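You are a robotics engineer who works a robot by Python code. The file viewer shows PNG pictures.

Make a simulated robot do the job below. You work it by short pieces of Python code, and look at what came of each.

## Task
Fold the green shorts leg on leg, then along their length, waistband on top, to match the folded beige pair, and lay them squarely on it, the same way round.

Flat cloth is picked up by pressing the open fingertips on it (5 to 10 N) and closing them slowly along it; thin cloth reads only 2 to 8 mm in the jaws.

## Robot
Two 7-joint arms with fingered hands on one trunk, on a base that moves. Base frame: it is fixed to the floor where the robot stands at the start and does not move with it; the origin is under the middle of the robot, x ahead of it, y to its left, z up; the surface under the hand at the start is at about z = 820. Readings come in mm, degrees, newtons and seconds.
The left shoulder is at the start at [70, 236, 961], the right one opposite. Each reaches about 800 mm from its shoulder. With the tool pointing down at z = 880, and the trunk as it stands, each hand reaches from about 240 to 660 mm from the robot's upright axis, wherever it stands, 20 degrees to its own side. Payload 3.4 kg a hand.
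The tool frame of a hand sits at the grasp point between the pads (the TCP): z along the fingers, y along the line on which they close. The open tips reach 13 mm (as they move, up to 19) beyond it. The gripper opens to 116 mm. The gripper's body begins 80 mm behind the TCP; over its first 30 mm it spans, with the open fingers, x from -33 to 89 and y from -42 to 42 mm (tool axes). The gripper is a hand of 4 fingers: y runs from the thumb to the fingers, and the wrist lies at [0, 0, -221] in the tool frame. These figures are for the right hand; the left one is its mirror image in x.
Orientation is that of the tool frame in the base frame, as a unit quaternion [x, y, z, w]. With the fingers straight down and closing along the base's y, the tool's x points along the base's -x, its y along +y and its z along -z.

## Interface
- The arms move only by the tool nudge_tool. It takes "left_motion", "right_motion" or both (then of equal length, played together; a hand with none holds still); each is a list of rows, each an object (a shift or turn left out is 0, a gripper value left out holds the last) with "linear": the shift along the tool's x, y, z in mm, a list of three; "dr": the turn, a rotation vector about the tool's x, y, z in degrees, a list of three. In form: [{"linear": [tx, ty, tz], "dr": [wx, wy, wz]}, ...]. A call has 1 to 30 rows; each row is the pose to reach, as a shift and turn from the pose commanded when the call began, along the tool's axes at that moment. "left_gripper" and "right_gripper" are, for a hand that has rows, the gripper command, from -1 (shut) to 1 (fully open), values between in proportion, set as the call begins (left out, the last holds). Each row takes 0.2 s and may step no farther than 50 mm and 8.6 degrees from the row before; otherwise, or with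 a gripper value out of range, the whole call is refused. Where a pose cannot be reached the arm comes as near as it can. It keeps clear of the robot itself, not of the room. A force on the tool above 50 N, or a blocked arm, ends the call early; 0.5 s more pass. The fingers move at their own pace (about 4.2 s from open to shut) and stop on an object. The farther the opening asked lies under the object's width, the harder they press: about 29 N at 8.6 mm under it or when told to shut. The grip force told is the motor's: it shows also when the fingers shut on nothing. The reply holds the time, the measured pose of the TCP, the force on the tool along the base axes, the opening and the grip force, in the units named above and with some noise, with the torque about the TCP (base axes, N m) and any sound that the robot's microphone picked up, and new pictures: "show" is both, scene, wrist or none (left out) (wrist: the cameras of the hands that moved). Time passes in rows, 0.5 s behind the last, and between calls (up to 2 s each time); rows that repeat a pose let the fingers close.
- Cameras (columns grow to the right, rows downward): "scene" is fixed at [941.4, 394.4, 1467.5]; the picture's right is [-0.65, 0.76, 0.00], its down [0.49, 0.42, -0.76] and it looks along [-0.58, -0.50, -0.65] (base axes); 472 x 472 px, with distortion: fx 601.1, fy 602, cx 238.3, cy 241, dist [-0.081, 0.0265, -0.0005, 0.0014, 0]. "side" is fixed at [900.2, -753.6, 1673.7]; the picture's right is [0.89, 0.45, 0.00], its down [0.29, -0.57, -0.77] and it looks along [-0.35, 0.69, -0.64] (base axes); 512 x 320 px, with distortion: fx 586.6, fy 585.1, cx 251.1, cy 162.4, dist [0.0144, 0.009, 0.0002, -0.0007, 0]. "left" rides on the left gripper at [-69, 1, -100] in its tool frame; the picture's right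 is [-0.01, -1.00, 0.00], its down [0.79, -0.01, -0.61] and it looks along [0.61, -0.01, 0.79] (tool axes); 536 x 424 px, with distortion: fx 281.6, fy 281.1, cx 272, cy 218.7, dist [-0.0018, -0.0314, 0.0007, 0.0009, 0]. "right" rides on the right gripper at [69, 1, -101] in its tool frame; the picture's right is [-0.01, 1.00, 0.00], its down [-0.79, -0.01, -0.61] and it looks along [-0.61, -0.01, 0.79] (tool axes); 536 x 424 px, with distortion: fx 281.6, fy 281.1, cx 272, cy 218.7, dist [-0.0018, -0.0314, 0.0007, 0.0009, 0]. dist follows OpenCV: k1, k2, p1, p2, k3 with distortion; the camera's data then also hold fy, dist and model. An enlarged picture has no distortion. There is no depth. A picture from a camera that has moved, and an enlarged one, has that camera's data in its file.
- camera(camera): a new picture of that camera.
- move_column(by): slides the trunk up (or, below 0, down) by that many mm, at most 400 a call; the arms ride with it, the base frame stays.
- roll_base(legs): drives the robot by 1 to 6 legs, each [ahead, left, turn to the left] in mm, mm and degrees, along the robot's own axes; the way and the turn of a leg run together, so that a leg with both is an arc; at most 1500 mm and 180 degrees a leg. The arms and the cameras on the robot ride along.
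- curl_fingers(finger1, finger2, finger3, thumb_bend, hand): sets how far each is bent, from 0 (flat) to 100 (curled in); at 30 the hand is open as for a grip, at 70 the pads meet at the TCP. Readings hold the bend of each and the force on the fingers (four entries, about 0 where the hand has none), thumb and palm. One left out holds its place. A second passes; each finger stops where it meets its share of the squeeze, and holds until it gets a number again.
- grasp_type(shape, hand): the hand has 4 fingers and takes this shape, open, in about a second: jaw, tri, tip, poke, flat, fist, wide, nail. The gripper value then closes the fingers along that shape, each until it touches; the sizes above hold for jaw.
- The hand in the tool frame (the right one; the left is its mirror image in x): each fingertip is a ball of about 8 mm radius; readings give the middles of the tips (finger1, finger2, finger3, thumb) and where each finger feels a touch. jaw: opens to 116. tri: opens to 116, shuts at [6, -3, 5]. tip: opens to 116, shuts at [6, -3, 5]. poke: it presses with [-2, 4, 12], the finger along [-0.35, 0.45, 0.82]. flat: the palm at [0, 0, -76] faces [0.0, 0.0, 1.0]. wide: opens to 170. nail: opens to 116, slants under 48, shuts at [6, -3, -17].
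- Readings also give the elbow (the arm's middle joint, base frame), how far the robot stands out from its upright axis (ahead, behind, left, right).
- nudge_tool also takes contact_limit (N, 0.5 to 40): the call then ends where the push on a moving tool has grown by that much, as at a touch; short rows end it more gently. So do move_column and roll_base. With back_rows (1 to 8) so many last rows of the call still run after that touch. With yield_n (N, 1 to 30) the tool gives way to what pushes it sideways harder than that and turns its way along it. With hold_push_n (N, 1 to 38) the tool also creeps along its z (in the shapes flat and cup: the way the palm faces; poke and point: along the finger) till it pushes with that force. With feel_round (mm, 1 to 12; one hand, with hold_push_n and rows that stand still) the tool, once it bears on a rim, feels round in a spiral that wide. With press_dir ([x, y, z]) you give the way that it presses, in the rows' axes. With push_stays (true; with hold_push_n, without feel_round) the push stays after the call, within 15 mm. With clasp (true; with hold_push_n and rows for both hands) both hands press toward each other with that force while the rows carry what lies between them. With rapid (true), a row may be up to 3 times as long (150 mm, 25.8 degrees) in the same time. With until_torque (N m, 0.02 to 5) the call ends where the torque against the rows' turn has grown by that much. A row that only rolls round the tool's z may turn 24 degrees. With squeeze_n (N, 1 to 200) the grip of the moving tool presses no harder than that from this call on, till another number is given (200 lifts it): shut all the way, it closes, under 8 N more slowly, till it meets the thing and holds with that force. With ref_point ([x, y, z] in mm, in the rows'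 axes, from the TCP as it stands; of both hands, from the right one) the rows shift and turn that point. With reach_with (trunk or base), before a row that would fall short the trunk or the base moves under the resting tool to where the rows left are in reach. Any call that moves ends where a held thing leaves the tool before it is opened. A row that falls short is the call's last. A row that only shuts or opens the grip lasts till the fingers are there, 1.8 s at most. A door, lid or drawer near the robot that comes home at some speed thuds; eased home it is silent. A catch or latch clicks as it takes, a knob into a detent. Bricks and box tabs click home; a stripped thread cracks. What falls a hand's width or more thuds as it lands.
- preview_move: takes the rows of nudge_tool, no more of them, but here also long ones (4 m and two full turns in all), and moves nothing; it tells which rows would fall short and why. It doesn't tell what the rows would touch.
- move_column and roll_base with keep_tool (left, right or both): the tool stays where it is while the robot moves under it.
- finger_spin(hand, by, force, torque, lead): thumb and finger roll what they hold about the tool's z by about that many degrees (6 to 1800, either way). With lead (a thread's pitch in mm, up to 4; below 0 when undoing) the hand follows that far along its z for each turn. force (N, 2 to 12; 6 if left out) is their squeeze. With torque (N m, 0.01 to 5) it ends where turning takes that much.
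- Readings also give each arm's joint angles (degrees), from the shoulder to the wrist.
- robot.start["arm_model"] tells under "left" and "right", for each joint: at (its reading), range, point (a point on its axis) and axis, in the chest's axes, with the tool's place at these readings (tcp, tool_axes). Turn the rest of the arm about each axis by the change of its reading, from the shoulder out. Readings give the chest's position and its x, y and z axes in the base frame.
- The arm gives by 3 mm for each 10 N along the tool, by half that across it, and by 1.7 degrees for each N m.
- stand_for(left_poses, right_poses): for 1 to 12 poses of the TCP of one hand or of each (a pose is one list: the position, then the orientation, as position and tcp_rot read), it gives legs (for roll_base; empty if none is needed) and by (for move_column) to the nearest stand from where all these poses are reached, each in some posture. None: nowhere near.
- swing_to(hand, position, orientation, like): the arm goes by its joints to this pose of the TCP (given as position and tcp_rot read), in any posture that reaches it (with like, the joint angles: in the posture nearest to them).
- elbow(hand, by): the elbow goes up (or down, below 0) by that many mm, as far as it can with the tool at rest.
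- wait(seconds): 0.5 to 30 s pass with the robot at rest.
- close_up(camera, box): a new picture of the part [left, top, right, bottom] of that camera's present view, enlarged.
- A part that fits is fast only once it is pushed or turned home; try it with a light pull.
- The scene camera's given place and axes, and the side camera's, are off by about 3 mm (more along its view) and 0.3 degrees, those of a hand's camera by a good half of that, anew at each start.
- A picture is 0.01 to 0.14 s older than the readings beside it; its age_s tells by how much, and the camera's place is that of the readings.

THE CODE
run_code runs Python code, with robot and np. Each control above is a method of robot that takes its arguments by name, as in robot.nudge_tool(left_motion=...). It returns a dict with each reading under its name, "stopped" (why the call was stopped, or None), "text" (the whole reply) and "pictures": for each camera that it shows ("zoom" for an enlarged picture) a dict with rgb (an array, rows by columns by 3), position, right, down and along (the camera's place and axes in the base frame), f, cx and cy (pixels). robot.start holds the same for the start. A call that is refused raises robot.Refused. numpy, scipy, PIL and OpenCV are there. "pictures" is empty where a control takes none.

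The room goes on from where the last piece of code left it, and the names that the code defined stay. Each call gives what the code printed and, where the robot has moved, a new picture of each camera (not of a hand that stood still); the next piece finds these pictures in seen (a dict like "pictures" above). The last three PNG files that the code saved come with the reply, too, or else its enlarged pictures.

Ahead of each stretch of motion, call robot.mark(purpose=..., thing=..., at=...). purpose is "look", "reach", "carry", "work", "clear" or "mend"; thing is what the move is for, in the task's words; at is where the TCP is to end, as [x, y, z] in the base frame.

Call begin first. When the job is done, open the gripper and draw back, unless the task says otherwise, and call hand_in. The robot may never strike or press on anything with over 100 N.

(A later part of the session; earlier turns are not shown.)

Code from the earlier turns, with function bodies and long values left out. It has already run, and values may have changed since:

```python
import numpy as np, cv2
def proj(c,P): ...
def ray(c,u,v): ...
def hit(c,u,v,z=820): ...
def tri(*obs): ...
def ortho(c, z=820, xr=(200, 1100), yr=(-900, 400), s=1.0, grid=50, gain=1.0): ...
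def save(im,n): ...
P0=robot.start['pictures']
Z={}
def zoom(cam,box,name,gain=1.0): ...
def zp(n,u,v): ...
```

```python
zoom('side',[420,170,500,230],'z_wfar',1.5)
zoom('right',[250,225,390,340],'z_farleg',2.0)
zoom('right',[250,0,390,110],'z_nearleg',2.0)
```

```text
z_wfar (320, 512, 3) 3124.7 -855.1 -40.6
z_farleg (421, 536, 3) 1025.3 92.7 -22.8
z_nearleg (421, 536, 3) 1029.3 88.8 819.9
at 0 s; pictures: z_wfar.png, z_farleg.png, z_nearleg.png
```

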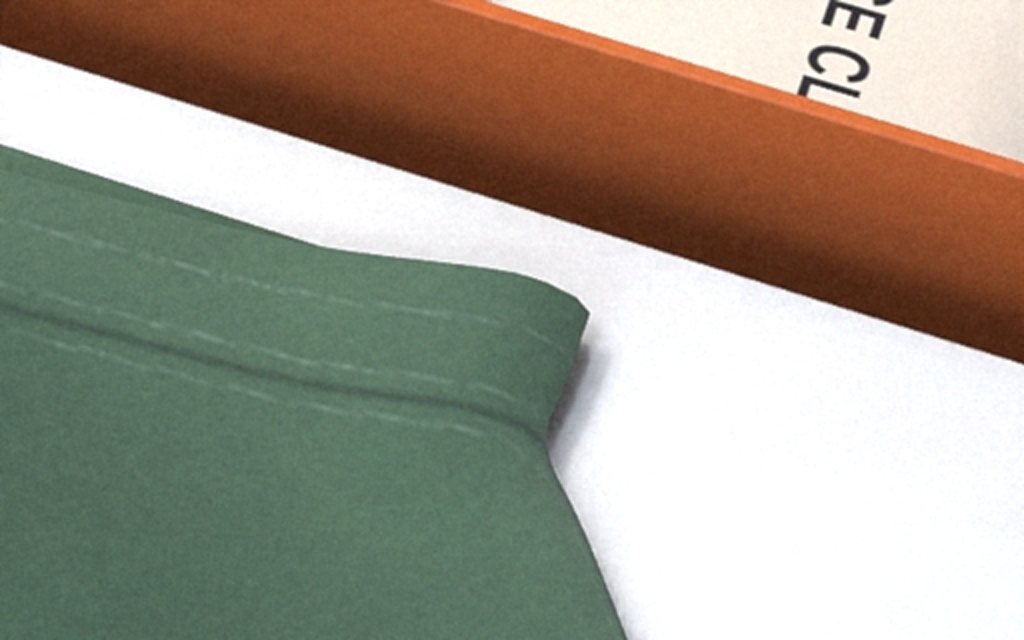

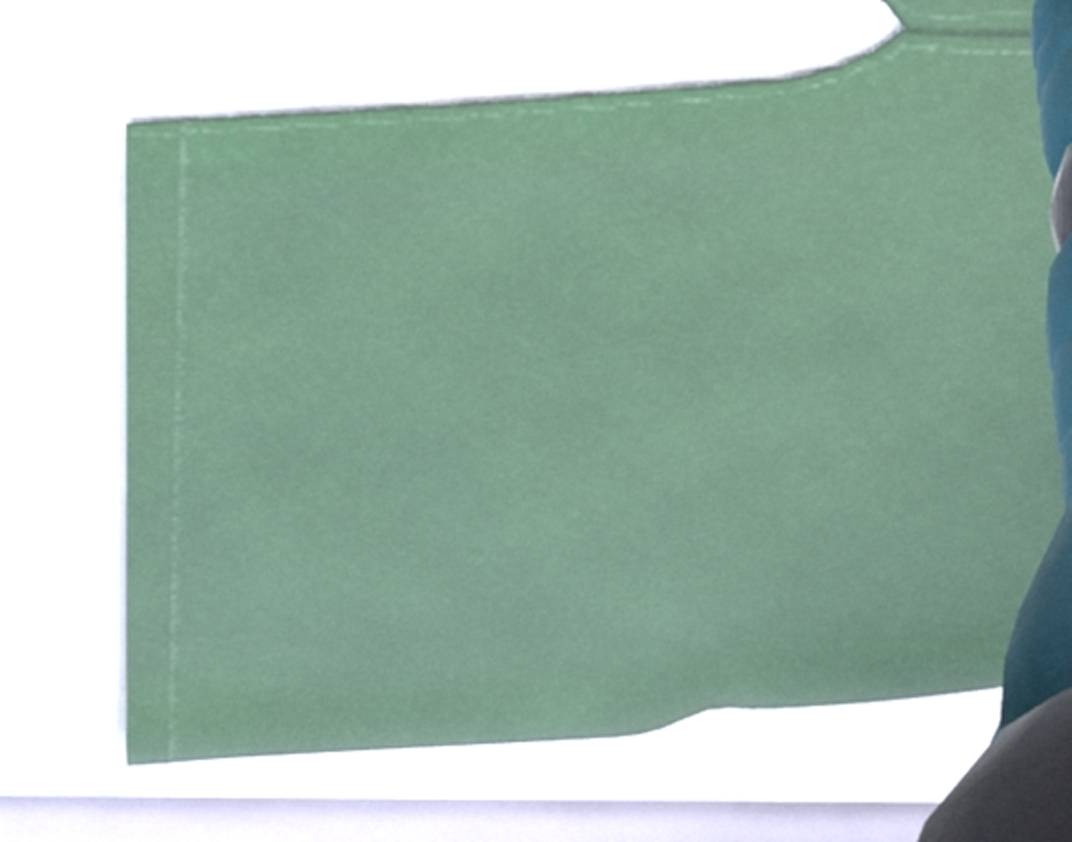

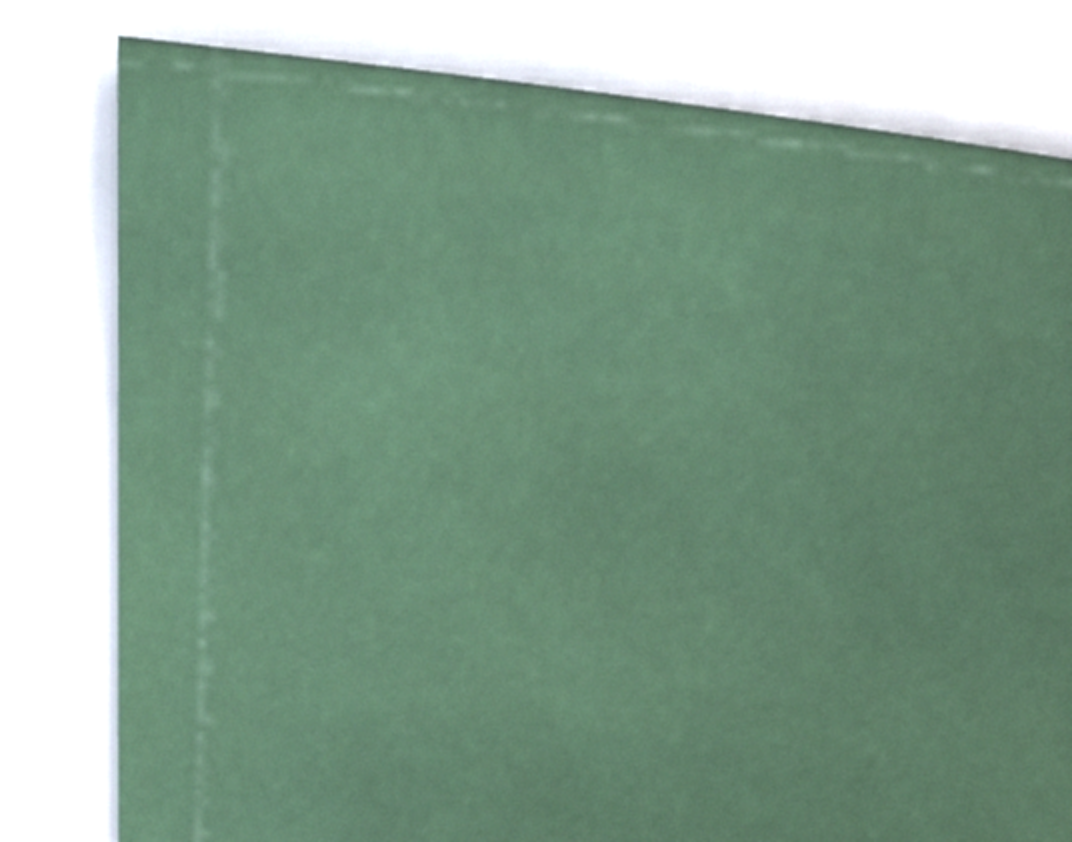

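```python
from scipy.spatial.transform import Rotation as R, Slerp
from scipy.optimize import least_squares
for z in (830,835,840):
    print(z,'far hem',hit(*zp('z_farleg',128,764),z).round(),'near hem',hit(*zp('z_nearleg',119,37),z).round(),'far waist',hit(*zp('z_wfar',588,313),z+8).round(),'near waist',hit(*zp('z_sd1',990,75),z+8).round(),hit(*zp('z_sc1',512,657),z+8).round(),hit(P0['left'],228,100,z+8).round())
print('far table edge',hit(*zp('z_farleg',128,798),822).round(),hit(*zp('z_farleg',900,803),822).round())
AM=robot.start['arm_model']
def fk(h,q):
    m=AM[h]; Rr=np.eye(3); t=np.zeros(3); pts=[]
    for a,p,qi,q0 in zip(m['axis'],m['point'],q,m['at']):
        a=np.array(a)/np.linalg.norm(a);p=np.array(p); pts.append(Rr@p+t)
        Ri=R.from_rotvec(a*np.radians(qi-q0)).as_matrix()
        t=Rr@(p-Ri@p)+t; Rr=Rr@Ri
    return Rr@np.array(m['tcp'])+t, Rr@np.array(m['tool_axes']).T, pts
def ik(h,p,Rt,stand,q0=None):
    bx,by,hd,cz=stand; Rb=R.from_euler('z',hd,degrees=True).as_matrix()
    pc=Rb.T@(np.array(p,float)-np.array([bx,by,cz])); Rc=Rb.T@Rt
    rg=np.array(AM[h]['range']); q0=np.clip(np.array(AM[h]['at'] if q0 is None else q0,float),rg[:,0]+1.01,rg[:,1]-1.01)
    def f(q):
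        a,b,_=fk(h,q); return np.r_[a-pc,R.from_matrix(b@Rc.T).as_rotvec()*300,(q-q0)*0.01]
    s=least_squares(f,q0,bounds=(rg[:,0]+1,rg[:,1]-1))
    return s.x,np.linalg.norm(s.fun[:6])
R0=np.diag([-1.,1,-1])
def ori(yaw=0,tilt=0,tdir=0):
    # fingers down, turned by yaw about the vertical, then fingers leaning by tilt toward the direction tdir
    ax=np.array([np.sin(np.radians(tdir)),-np.cos(np.radians(tdir)),0])
    return R.from_rotvec(ax*np.radians(tilt)).as_matrix()@R.from_euler('z',yaw,degrees=True).as_matrix()@R0
def pose7(p,Rt): return [float(x) for x in list(p)+list(R.from_matrix(Rt).as_quat())]
print(ori(90,30).round(2))
for st in [(350,-50,0,1050),(340,-70,8,1050),(320,-90,12,1060),(340,-70,8,1120)]:
    for tl in (0,5):
        a=ik('right',[985,-180,838],ori(90,tl),st);b=ik('left',[870,228,838],ori(90,tl),st)
        print(st,tl,a[0].round(),round(a[1],1),b[0].round(),round(b[1],1))
r=robot.stand_for(left_poses=[pose7([870,228,838],ori(90))],right_poses=[pose7([985,-180,838],ori(90))]); print(r['text'] if r else r)
```

```text
830 far hem [1000. -232.  830.] near hem [ 371. -209.  830.] far waist [897. 244. 838.] near waist [511. 262. 838.] [503. 255. 838.] [506. 263. 838.]
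835 far hem [ 992. -232.  835.] near hem [ 371. -209.  835.] far waist [897. 239. 843.] near waist [513. 256. 843.] [506. 256. 843.] [507. 263. 843.]
840 far hem [ 983. -231.  840.] near hem [ 371. -209.  840.] far waist [897. 233. 848.] near waist [515. 250. 848.] [510. 258. 848.] [508. 262. 848.]
far table edge [1034. -234.  822.] [1042.   33.  822.]
[[-0.   -0.87  0.5 ]
 [-1.    0.    0.  ]
 [-0.   -0.5  -0.87]]
(350, -50, 0, 1050) 0 [  99.   -3. -135.   22.  -44.   83.   18.] 0.0 [ 128.   37. -146.   88.  -56.   65.   28.] 0.0
(350, -50, 0, 1050) 5 [ 106.    6. -133.   43.  -50.   73.   26.] 0.0 [ 131.   41. -146.   94.  -62.   61.   33.] 0.0
(340, -70, 8, 1050) 0 [ 106.   13. -134.   43.  -49.   77.   27.] 0.0 [ 122.   22. -146.   73.  -45.   65.   17.] 0.0
(340, -70, 8, 1050) 5 [ 111.   17. -134.   55.  -53.   69.   33.] 0.0 [ 125.   25. -146.   80.  -49.   59.   21.] 0.0
(320, -90, 12, 1060) 0 [ 104.   13. -135.   38.  -48.   78.   26.] 0.0 [ 114.   13. -146.   55.  -39.   69.    8.] 0.0
(320, -90, 12, 1060) 5 [ 108.   18. -136.   51.  -53.   69.   33.] 0.0 [ 117.   16. -146.   64.  -42.   61.   12.] 0.0
(340, -70, 8, 1120) 0 [  99.   12. -135.   41.  -49.   71.   27.] 0.0 [ 113.   21. -146.   71.  -48.   58.   18.] 0.0
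(340, -70, 8, 1120) 5 [ 103.   16. -136.   53.  -55.   63.   33.] 0.0 [ 116.   25. -146.   78.  -54.   52.   23.] 0.0
legs: None
by: None
at 0 s; pictures: scene, side
```

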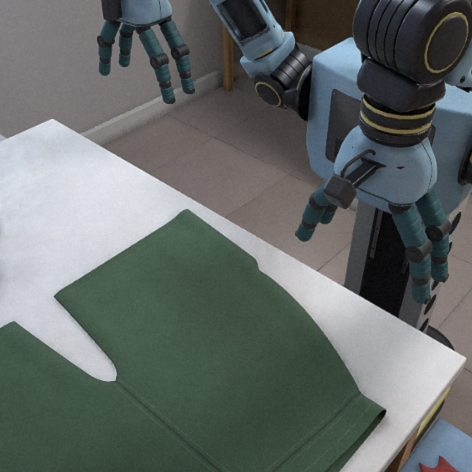

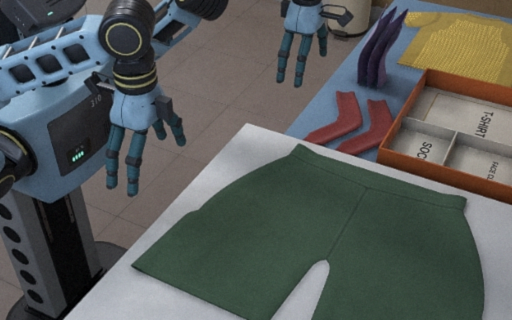

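```python
for x in (700,750,800,850,900,950,985):
    for tl in (0,30,50):
        r=robot.stand_for(left_poses=[pose7([x-110,228,838],ori(90,tl))],right_poses=[pose7([x,-180,838],ori(90,tl))]); print(x,tl,r.get('legs'),r.get('by'))
for x in (800,850,900,950,985):
    r=robot.stand_for(right_poses=[pose7([x,-180,838],ori(90,0))]); print('R only',x,r.get('legs'),r.get('by'))
```

```text
700 0 [[150.0, 0.0, 0.0], [0.0, 0.0, 15.0]] 0.0
700 30 [[75.0, 0.0, 0.0]] 0.0
700 50 [] 0.0
750 0 [[225.0, 0.0, 0.0]] 100.0
750 30 [[150.0, 0.0, 0.0]] 0.0
750 50 [[75.0, 0.0, 0.0]] 0.0
800 0 [[300.0, -75.0, 0.0]] 100.0
800 30 [[150.0, 0.0, 0.0], [0.0, 0.0, 15.0]] 0.0
800 50 [[150.0, 0.0, 0.0]] 0.0
850 0 [[375.0, -75.0, 0.0]] 100.0
850 30 [[225.0, 0.0, 0.0]] 100.0
850 50 [[150.0, 0.0, 0.0]] 0.0
900 0 [[375.0, -75.0, 0.0]] 100.0
900 30 [[300.0, -75.0, 0.0]] 100.0
900 50 [[150.0, 0.0, 0.0], [0.0, 0.0, 15.0]] 0.0
950 0 [[375.0, -75.0, 0.0]] 100.0
950 30 [[375.0, -75.0, 0.0]] 100.0
950 50 [[300.0, -75.0, 0.0]] 100.0
985 0 None None
985 30 [[375.0, -75.0, 0.0]] 100.0
985 50 [[375.0, -75.0, 0.0]] 100.0
R only 800 [[300.0, -75.0, 0.0]] 100.0
R only 850 [[375.0, -75.0, 0.0]] 100.0
R only 900 [[375.0, -75.0, 0.0]] 100.0
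R only 950 [[300.0, -75.0, 0.0], [0.0, 0.0, 30.0]] 100.0
R only 985 [[300.0, -75.0, 0.0], [0.0, 0.0, 30.0]] 100.0
at 0 s; pictures: scene, side
```

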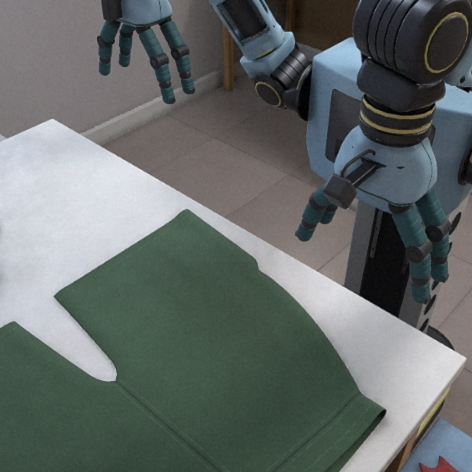

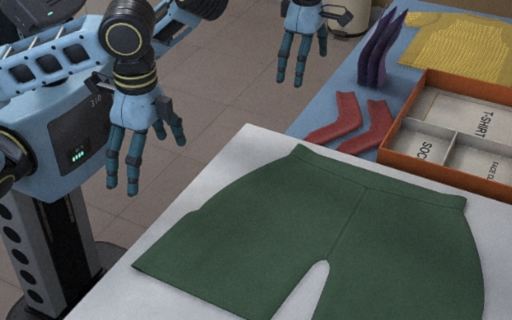

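```python
from scipy.interpolate import PchipInterpolator, CubicSpline
S=dict(robot.start)
def upd(r,show=True):
    for k,v in r.items():
        if k not in('pictures',): S[k]=v
    if show:
        print('t',S['time_s'],'stopped',r.get('stopped'),'base',S.get('robot x, y, heading'),'chest z',S['chest position'][2])
        for h in('left','right'):
            print(' ',h,S[h+'_position'],'F',S[h+'_wrist_force'],'gap',S[h+'_finger_gap'],'grip',S[h+'_grasp_force'],'q',np.round(S[h+'_joint angles']).tolist())
    return r
def cur(h): return np.array(S[h+'_position'],float),R.from_quat(S[h+'_tcp_rot']).as_matrix()
def gv(w): return float(np.clip(-1+2*w/116,-1,1))
def torows(h,poses,p0=None):
    p,Rm=cur(h) if p0 is None else p0
    return [{'linear':[float(x) for x in Rm.T@(np.array(a)-p)],'dr':[float(x) for x in R.from_matrix(Rm.T@b).as_rotvec(degrees=True)]} for a,b in poses]
def ease(n,a=0.25):
    t=(np.arange(n)+.5)/n; v=np.minimum(1,np.minimum(t,1-t)/a); s=np.cumsum(v); return s/s[-1]
def path(h,wps,n,ts=None,a=0.25):
    p,Rm=cur(h); ps=np.array([p]+[w[0] for w in wps],float); Rs=R.from_matrix([Rm]+[w[1] for w in wps])
    if ts is None:
        d=np.linalg.norm(np.diff(ps,axis=0),axis=1)+1e-3; ts=np.r_[0,np.cumsum(d)]/d.sum()
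    ts=np.array(ts,float); ts[-1]=1
    s=np.clip(ease(n,a),0,1); f=PchipInterpolator(ts,ps,axis=0); sl=Slerp(ts,Rs)
    return [(f(x),sl(x).as_matrix()) for x in s]
def move(L=None,Rr=None,n=10,ts=None,gl=None,gr=None,pre=False,a=0.25,hold=0,**kw):
    args={}
    for h,w,g in(('left',L,gl),('right',Rr,gr)):
        if w is not None:
            ps=path(h,w,n,ts,a); ps=ps+[ps[-1]]*hold
            args[h+'_motion']=torows(h,ps)
            if g is not None and not pre: args[h+'_gripper']=g
    if pre:
        r=robot.preview_move(**args); print(r['text']); return r
    return upd(robot.nudge_tool(**args,**kw))
def drive(x,y,hd,**kw):
    bx,by,h0=S['robot x, y, heading']; c,s=np.cos(np.radians(h0)),np.sin(np.radians(h0))
    dx,dy=x-bx,y-by
    return upd(robot.roll_base(legs=[[float(c*dx+s*dy),float(-s*dx+c*dy),float(hd-h0)]],**kw))
robot.mark(purpose='reach',thing='green shorts, far leg and waist corner',at=[975,-195,835])
upd(robot.move_column(by=150,keep_tool='both'))
r=drive(345,-70,6)
print(r['text'])
```

```text
t 2.7 stopped None base [2.7, 0.0, -0.0] chest z 1110.2
  left [525.1, 211.7, 1081.0] F [0.4, -0.2, 0.2] gap 115.9 grip 0.0 q [141.0, 26.0, -137.0, 75.0, -43.0, 88.0, -62.0]
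  right [442.7, -201.8, 1105.5] F [-0.2, 0.3, -0.2] gap 115.9 grip 0.1 q [158.0, 32.0, -141.0, 96.0, -38.0, 86.0, 126.0]
t 5.7 stopped None base [344.5, -51.8, 5.7] chest z 1110.1
  left [846.8, 210.7, 1080.6] F [-0.4, -0.5, -0.2] gap 115.9 grip 0.0 q [141.0, 26.0, -137.0, 75.0, -43.0, 88.0, -62.0]
  right [806.7, -209.2, 1105.6] F [-0.3, 0.5, 0.5] gap 115.9 grip 0.0 q [158.0, 32.0, -141.0, 96.0, -38.0, 86.0, 126.0]
time_s: 5.7
left_position: [846.8, 210.7, 1080.6]
left_tcp_rot: [-0.051, 0.999, 0.0, -0.002]
left_wrist_force: [-0.4, -0.5, -0.2]
left_torque: [0.08, -0.06, 0.0]
left_finger_gap: 115.9
left_grasp_force: 0.0
left_shape: jaw
left_bend: [30.0, 30.0, 30.0, 30.0]
left_finger forces: [0.0, 0.0, 0.0, 0.0, 0.1, 0.0]
left_fingertips: [[-18.6, 66.3, 4.3], [19.2, 66.1, 4.2], [18.9, -66.0, 4.8], [-19.4, -66.2, 5.4]]
left_joint angles: [141.2, 26.1, -137.3, 75.0, -42.7, 87.8, -61.7]
left_elbow: [555.0, 309.0, 1295.0]
right_position: [806.7, -209.2, 1105.6]
right_tcp_rot: [-0.045, 0.999, 0.0, -0.001]
right_wrist_force: [-0.3, 0.5, 0.5]
right_torque: [-0.11, -0.03, 0.01]
right_finger_gap: 115.9
right_grasp_force: 0.0
right_shape: jaw
right_bend: [30.0, 30.0, 30.0, 30.0]
right_finger forces: [0.0, 0.0, 0.0, 0.0, 0.0, 0.0]
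right_fingertips: [[18.8, 66.8, 5.0], [-18.5, 66.4, 5.5], [-18.6, -66.3, 5.5], [18.7, -66.0, 5.1]]
right_joint angles: [157.8, 31.8, -141.1, 95.6, -38.3, 86.2, 126.3]
right_elbow: [563.0, -398.0, 1326.0]
trunk travel left (down, up): [-617.0, 323.0]
robot x, y, heading: [344.5, -51.8, 5.7]
stands out: [620.0, 260.0, 420.0, 440.0]
chest position: [348.7, -53.0, 1110.1]
chest axes: [[0.9949, 0.1013, -0.0036], [-0.1013, 0.9949, 0.0001], [0.0036, 0.0003, 1.0]]
at 6 s; pictures: scene, right, left, side
```

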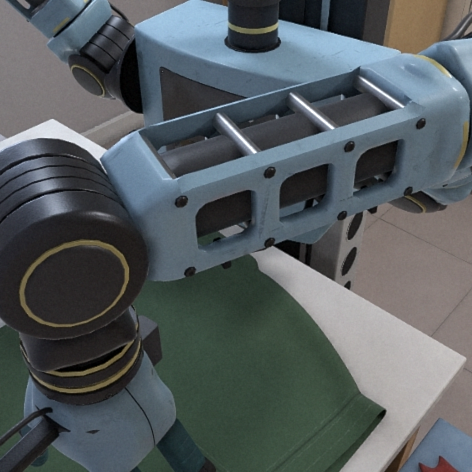

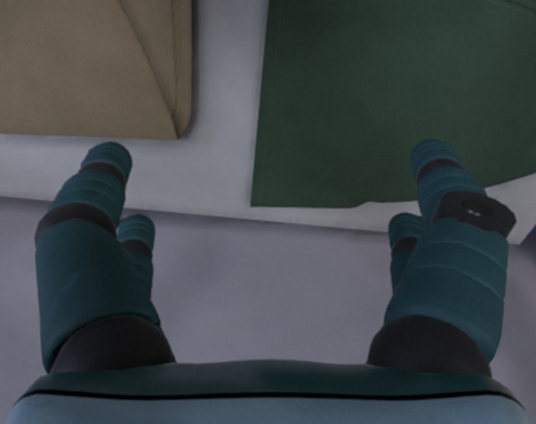

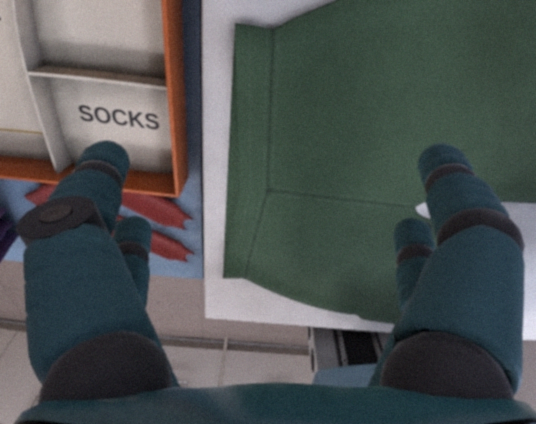

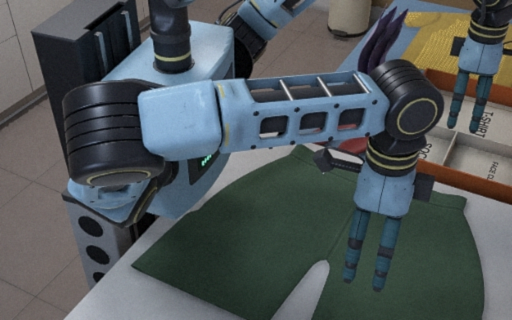

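```python
P1=dict(seen)
zoom('right',[120,0,300,160],'z2_beige',1.7)
zoom('right',[220,130,400,260],'z2_hem',1.7)
zoom('left',[195,0,345,110],'z2_waist',1.5)
```

```text
z2_beige (421, 536, 3) 706.6 429.9 568.7
z2_hem (421, 536, 3) 836.7 154.6 281.5
z2_waist (421, 536, 3) 987.9 275.9 793.7
at 6 s; pictures: z2_beige.png, z2_hem.png, z2_waist.png
```

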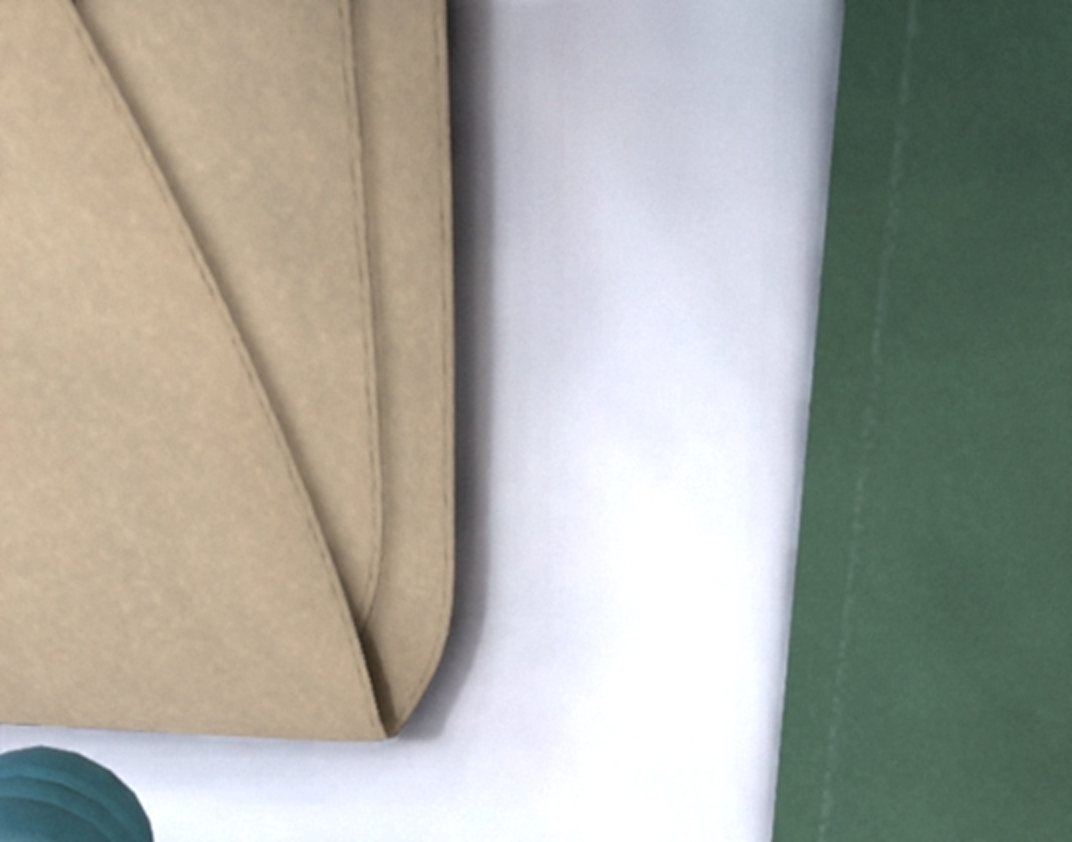

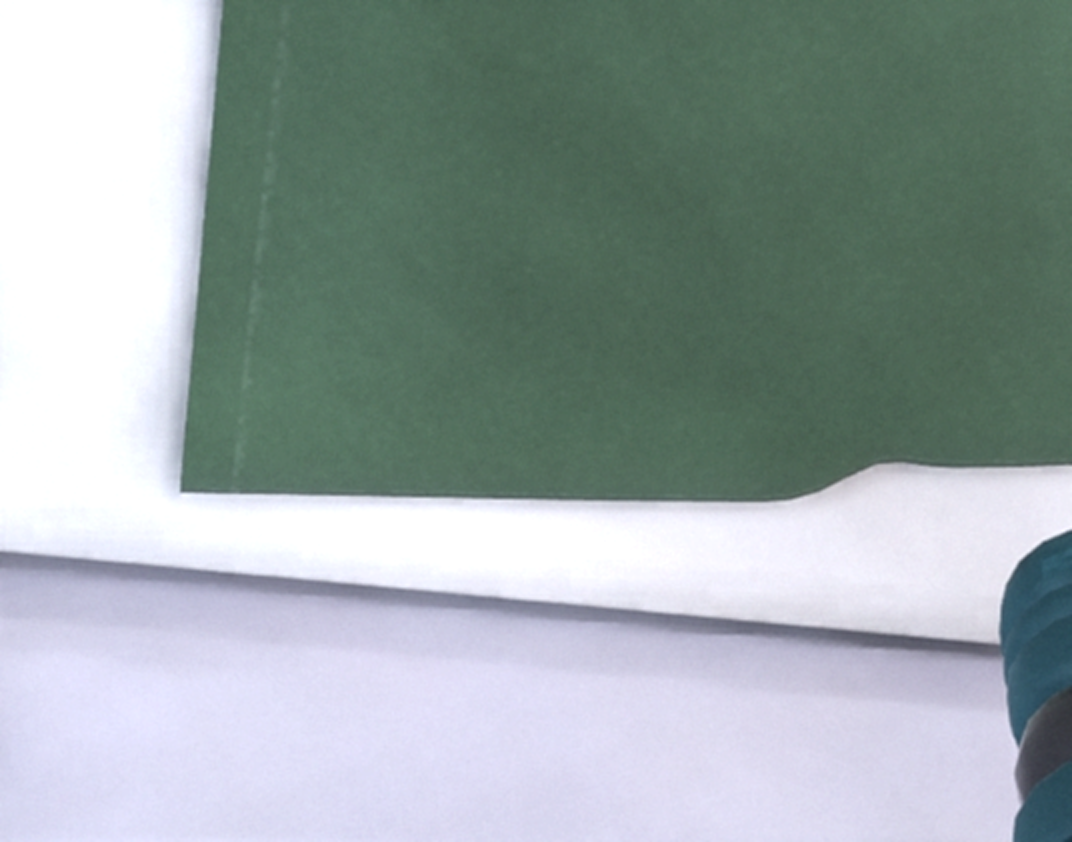

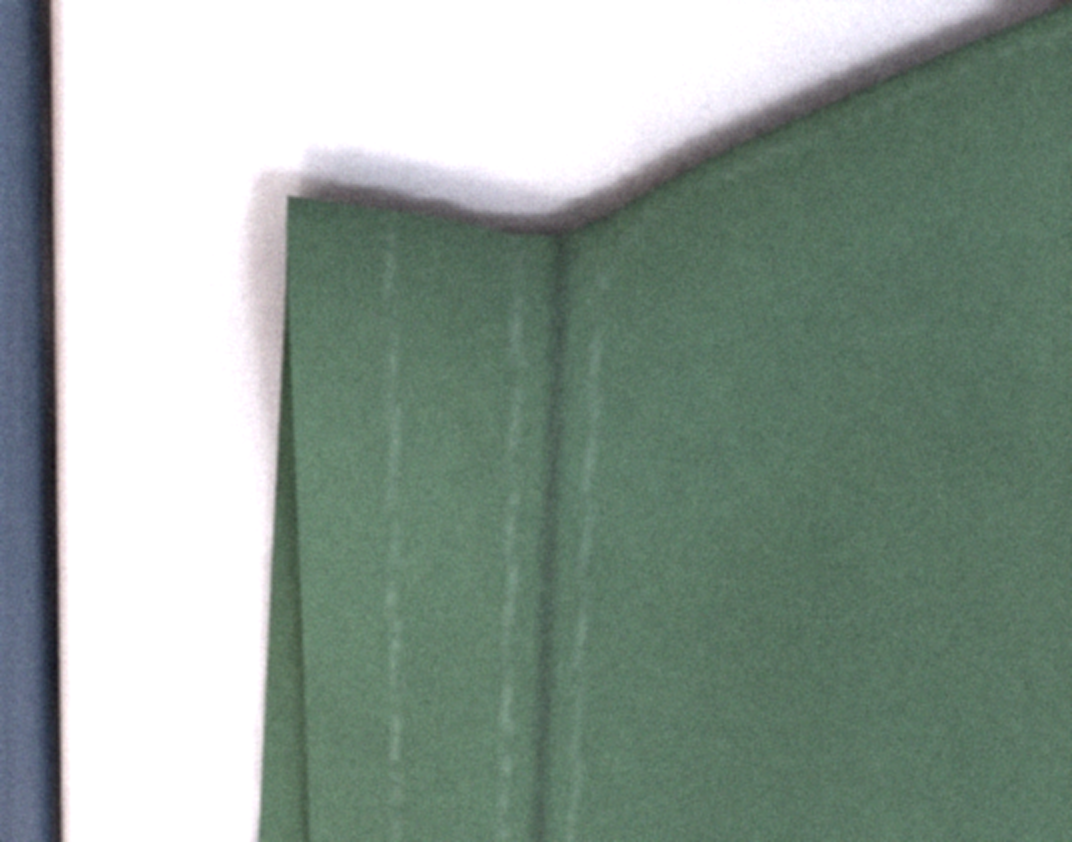

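```python
print('far hem',tri(zp('z_farleg',128,764),zp('z2_hem',181,491)))
print('jog',tri(zp('z_farleg',712,708),zp('z2_hem',880,462)))
print('far waist',tri(zp('z_wfar',588,313),zp('z2_waist',288,197)))
print('far waist seam',tri(zp('z_wfar',546,440),zp('z2_waist',558,234)))
print('near waist',tri((P0['left'],228,100),(P1['left'],223.5,277.5)))
print('beige fold corner',tri(zp('z_beige1',770,716),zp('z2_beige',392,738)))
print('beige cross',tri(zp('z_beige1',738,642),zp('z2_beige',360,628)))
zoom('right',[440,170,536,360],'z2_wallL',2.2)
zoom('right',[0,100,140,400],'z2_wallR',2.2)
save(ortho(P1['right'],z=825,gain=1.7,xr=(600,1300)),'o_right.png')
```

```text
far hem (array([1002.43276346, -230.55559318,  828.4805124 ]), [1.668169078061355, 1.6681690780614393])
jog (array([979.3128703 , -40.04075435, 825.05197843]), [0.873618984157061, 0.8736189841569971])
far waist (array([896.9516484 , 255.23429591, 828.99691034]), [0.13037407347469426, 0.13037407347490407])
far waist seam (array([896.83796859, 215.59631612, 828.57236648]), [0.11571283208829239, 0.115712832088332])
near waist (array([504.79088246, 263.61869429, 834.52464488]), [0.18984783860193982, 0.18984783860192897])
beige fold corner (array([ 889.38038154, -329.00618285,  846.72803294]), [2.7281103930567236, 2.728110393056567])
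beige cross (array([ 862.93948594, -335.12373173,  841.43832418]), [2.522595687326093, 2.5225956873260893])
z2_wallL (421, 536, 3) 596.1 -203.8 106.8
z2_wallR (421, 536, 3) 365.9 493.9 163.4
at 6 s; pictures: z2_wallL.png, z2_wallR.png, o_right.png
```

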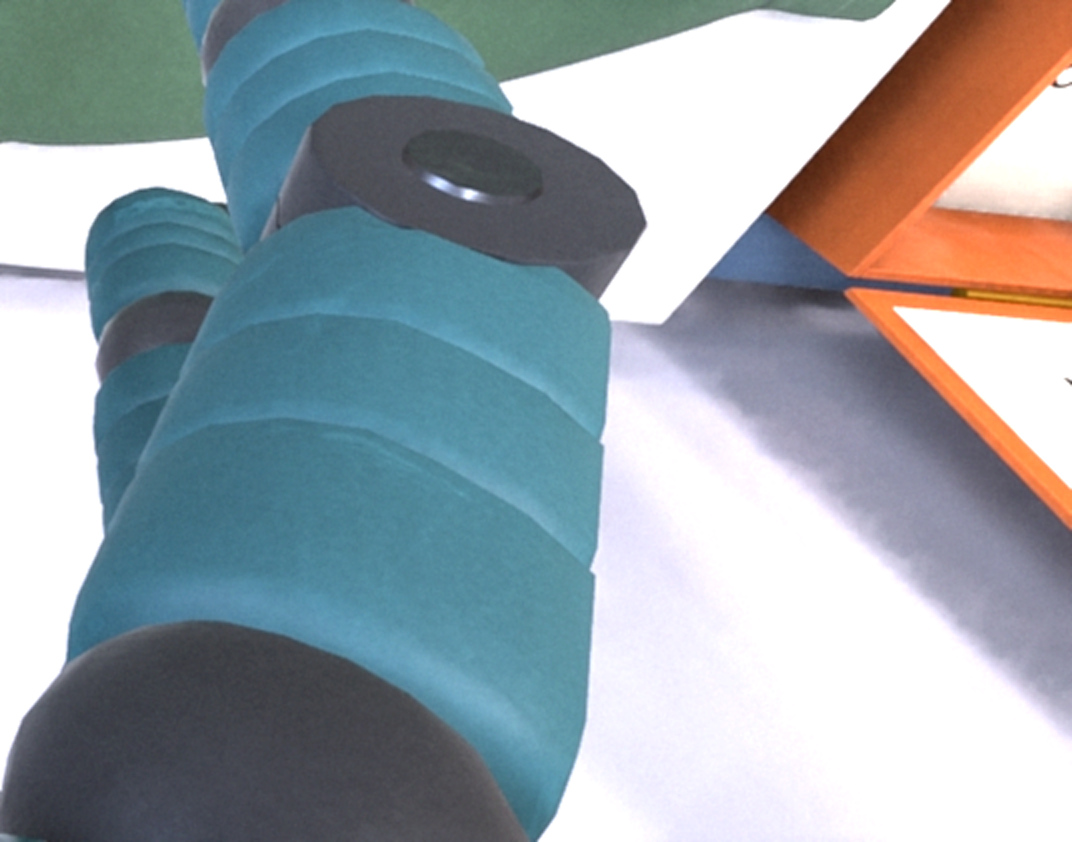

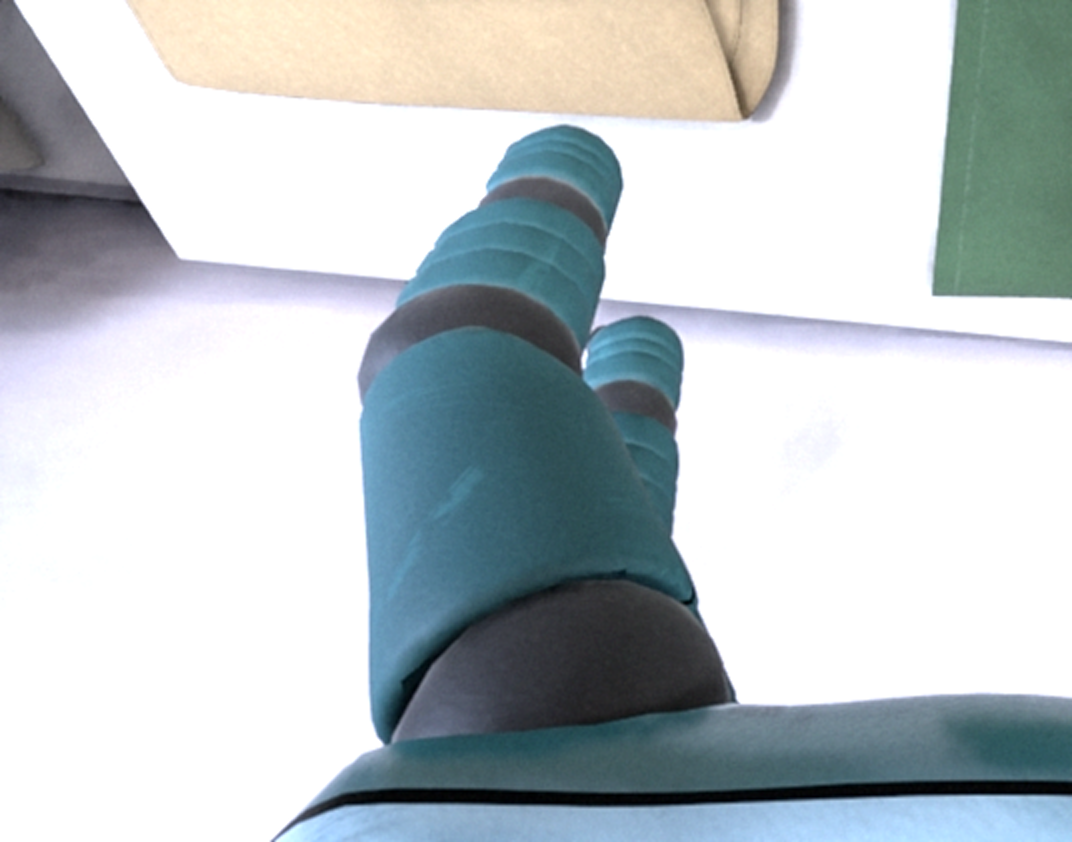

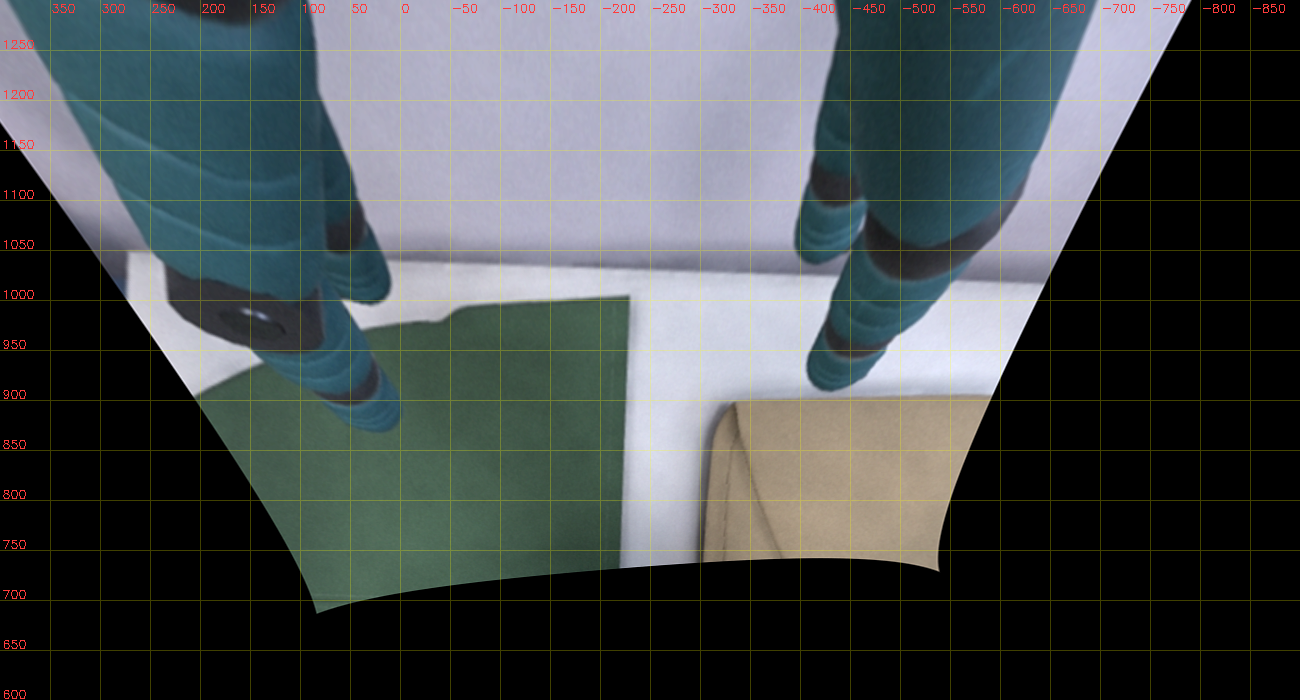

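```python
for z in (0,60,80,100,120): print('skirting',z,hit(*zp('z2_wallR',100,197),z).round(),hit(*zp('z2_wallR',100,183),z).round())
print('blue table corner near',tri(zp('z_sc3',510,384),(P0['left'],202,142)))
for z in (700,740,760): print('blue far edge',z,hit(*zp('z2_wallL',780,284),z).round())
print('box corner',tri(zp('z2_wallL',850,277),(P0['right'],503.5,311)))
print('table far corners',hit(*zp('z2_wallL',662,323),820).round(),hit(*zp('z2_wallR',180,259),820).round())
print('beige far right corner',hit(*zp('z2_wallR',178,80),848).round(),'left',hit(*zp('z2_wallR',745,119),848).round())
```

```text
skirting 0 [ 1489. -1781.     0.] [ 1459. -1763.     0.]
skirting 60 [ 1451. -1703.    60.] [ 1423. -1686.    60.]
skirting 80 [ 1439. -1677.    80.] [ 1411. -1660.    80.]
skirting 100 [ 1426. -1651.   100.] [ 1399. -1634.   100.]
skirting 120 [ 1414. -1625.   120.] [ 1387. -1609.   120.]
blue table corner near (array([441.24490184, 308.51907077, 801.36783468]), [2.359945791313973, 2.359945791313994])
blue far edge 700 [1116.  480.  700.]
blue far edge 740 [1087.  425.  740.]
blue far edge 760 [1072.  397.  760.]
box corner (array([1074.8314032 ,  447.41100646,  743.59088684]), [2.6537979486151935, 2.653797948615183])
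table far corners [1052.  279.  820.] [1019. -694.  820.]
beige far right corner [ 891. -600.  848.] left [ 888. -326.  848.]
at 6 s; pictures: none, as the robot has not moved
```

```python
b,_=tri((P0['side'],379.5,146.5),(P1['left'],180,194)); print('box near corner',b,_)
print('box far corner',hit(*zp('z2_wallL',850,277),b[2]).round(),'lid',hit(*zp('z2_wallL',846,291),b[2]).round())
s,_=tri((P0['left'],177,105),(P1['left'],194,256)); print('sock tip',s,_)
print('blue far edge',hit(*zp('z2_wallL',780,284),s[2]-5).round())
gR=np.array([983,-196,900.]); gL=np.array([881,218,900.])
move(L=[(gL,ori(91.9))],Rr=[(gR,ori(91.9))],n=16,pre=True);
```

```text
box near corner [684.63046566 326.01305392 843.06042794] [2.5166871873937207, 2.5166871873937207]
box far corner [1004.  308.  843.] lid [1011.  312.  843.]
sock tip [480.54775584 340.6215728  765.04677158] [6.6203100242215145, 6.62031002422142]
blue far edge [1072.  397.  760.]
every row is in reach
left fingertips at the last pose, as now bent (base frame): [[813.0, 235.0, 896.0], [814.0, 197.0, 896.0], [946.0, 201.0, 896.0], [944.0, 239.0, 896.0]]
right fingertips at the last pose, as now bent (base frame): [[916.0, -217.0, 896.0], [915.0, -179.0, 896.0], [1047.0, -175.0, 896.0], [1048.0, -213.0, 897.0]]
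at 6 s; pictures: scene, side
```

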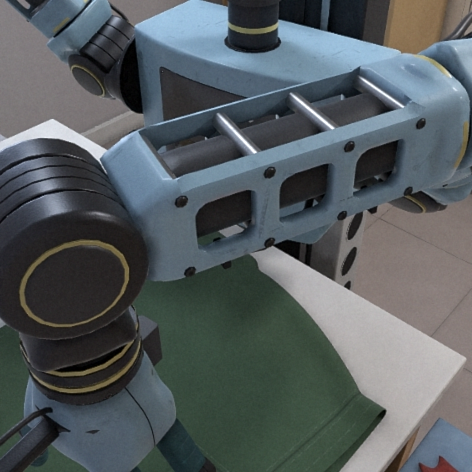

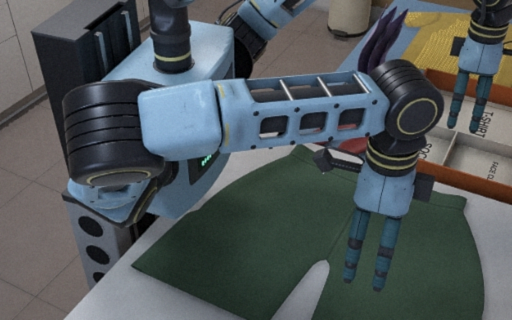

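```python
robot.mark(purpose='reach',thing='green shorts, far hem corner and far waist corner',at=[983,-196,835])
move(L=[([875,218,885],ori(91.9))],Rr=[([965,-196,885],ori(91.9))],n=16,gl=gv(52),gr=gv(52))
print(S['left_fingertips'],S['right_fingertips'],S['stands out'])
```

```text
t 10.1 stopped None base [344.5, -51.8, 5.7] chest z 1110.5
  left [873.2, 217.6, 885.8] F [0.1, 0.0, 0.8] gap 51.6 grip 0.1 q [113.0, 34.0, -125.0, 80.0, -67.0, 73.0, 33.0]
  right [963.1, -196.6, 886.1] F [-0.1, 0.5, 0.1] gap 51.4 grip 0.1 q [105.0, 25.0, -120.0, 60.0, -66.0, 77.0, 33.0]
[[-19.0, 33.8, 4.5], [18.5, 34.2, 5.1], [19.3, -34.7, 4.7], [-19.1, -34.8, 4.9]] [[19.3, 34.1, 4.8], [-18.8, 34.1, 5.3], [-19.2, -34.1, 5.1], [19.8, -34.1, 4.0]] [670.0, 260.0, 450.0, 400.0]
at 10 s; pictures: scene, right, left, side
```

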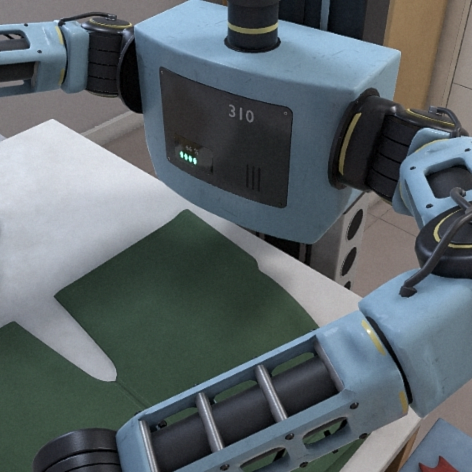

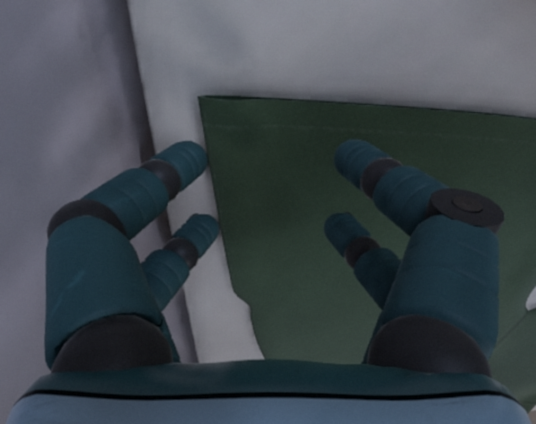

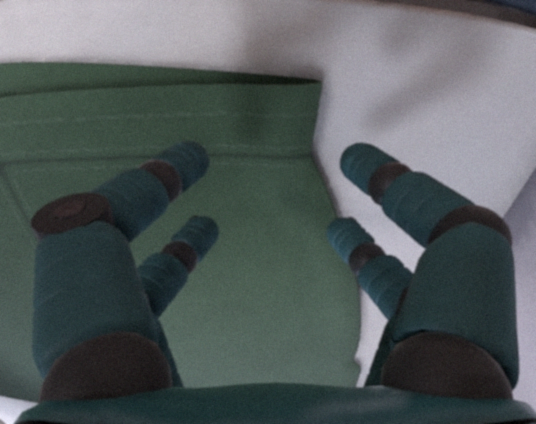

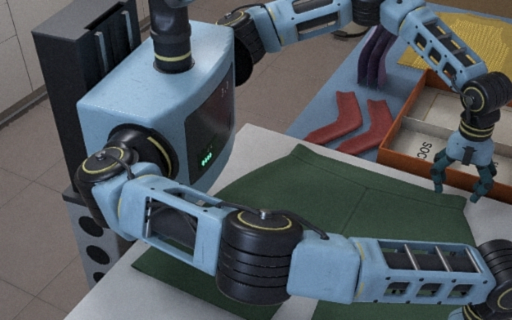

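```python
P2=dict(seen)
zoom('right',[100,40,300,200],'z3_r',2.0)
zoom('right',[0,0,260,400],'z3_rw',2.0)
zoom('left',[210,40,410,200],'z3_l',1.6)
```

```text
z3_r (421, 536, 3) 719.2 457.5 469.1
z3_rw (421, 536, 3) 259.5 350.2 238.4
z3_l (421, 536, 3) 727.2 168.3 469.5
at 10 s; pictures: z3_r.png, z3_rw.png, z3_l.png
```

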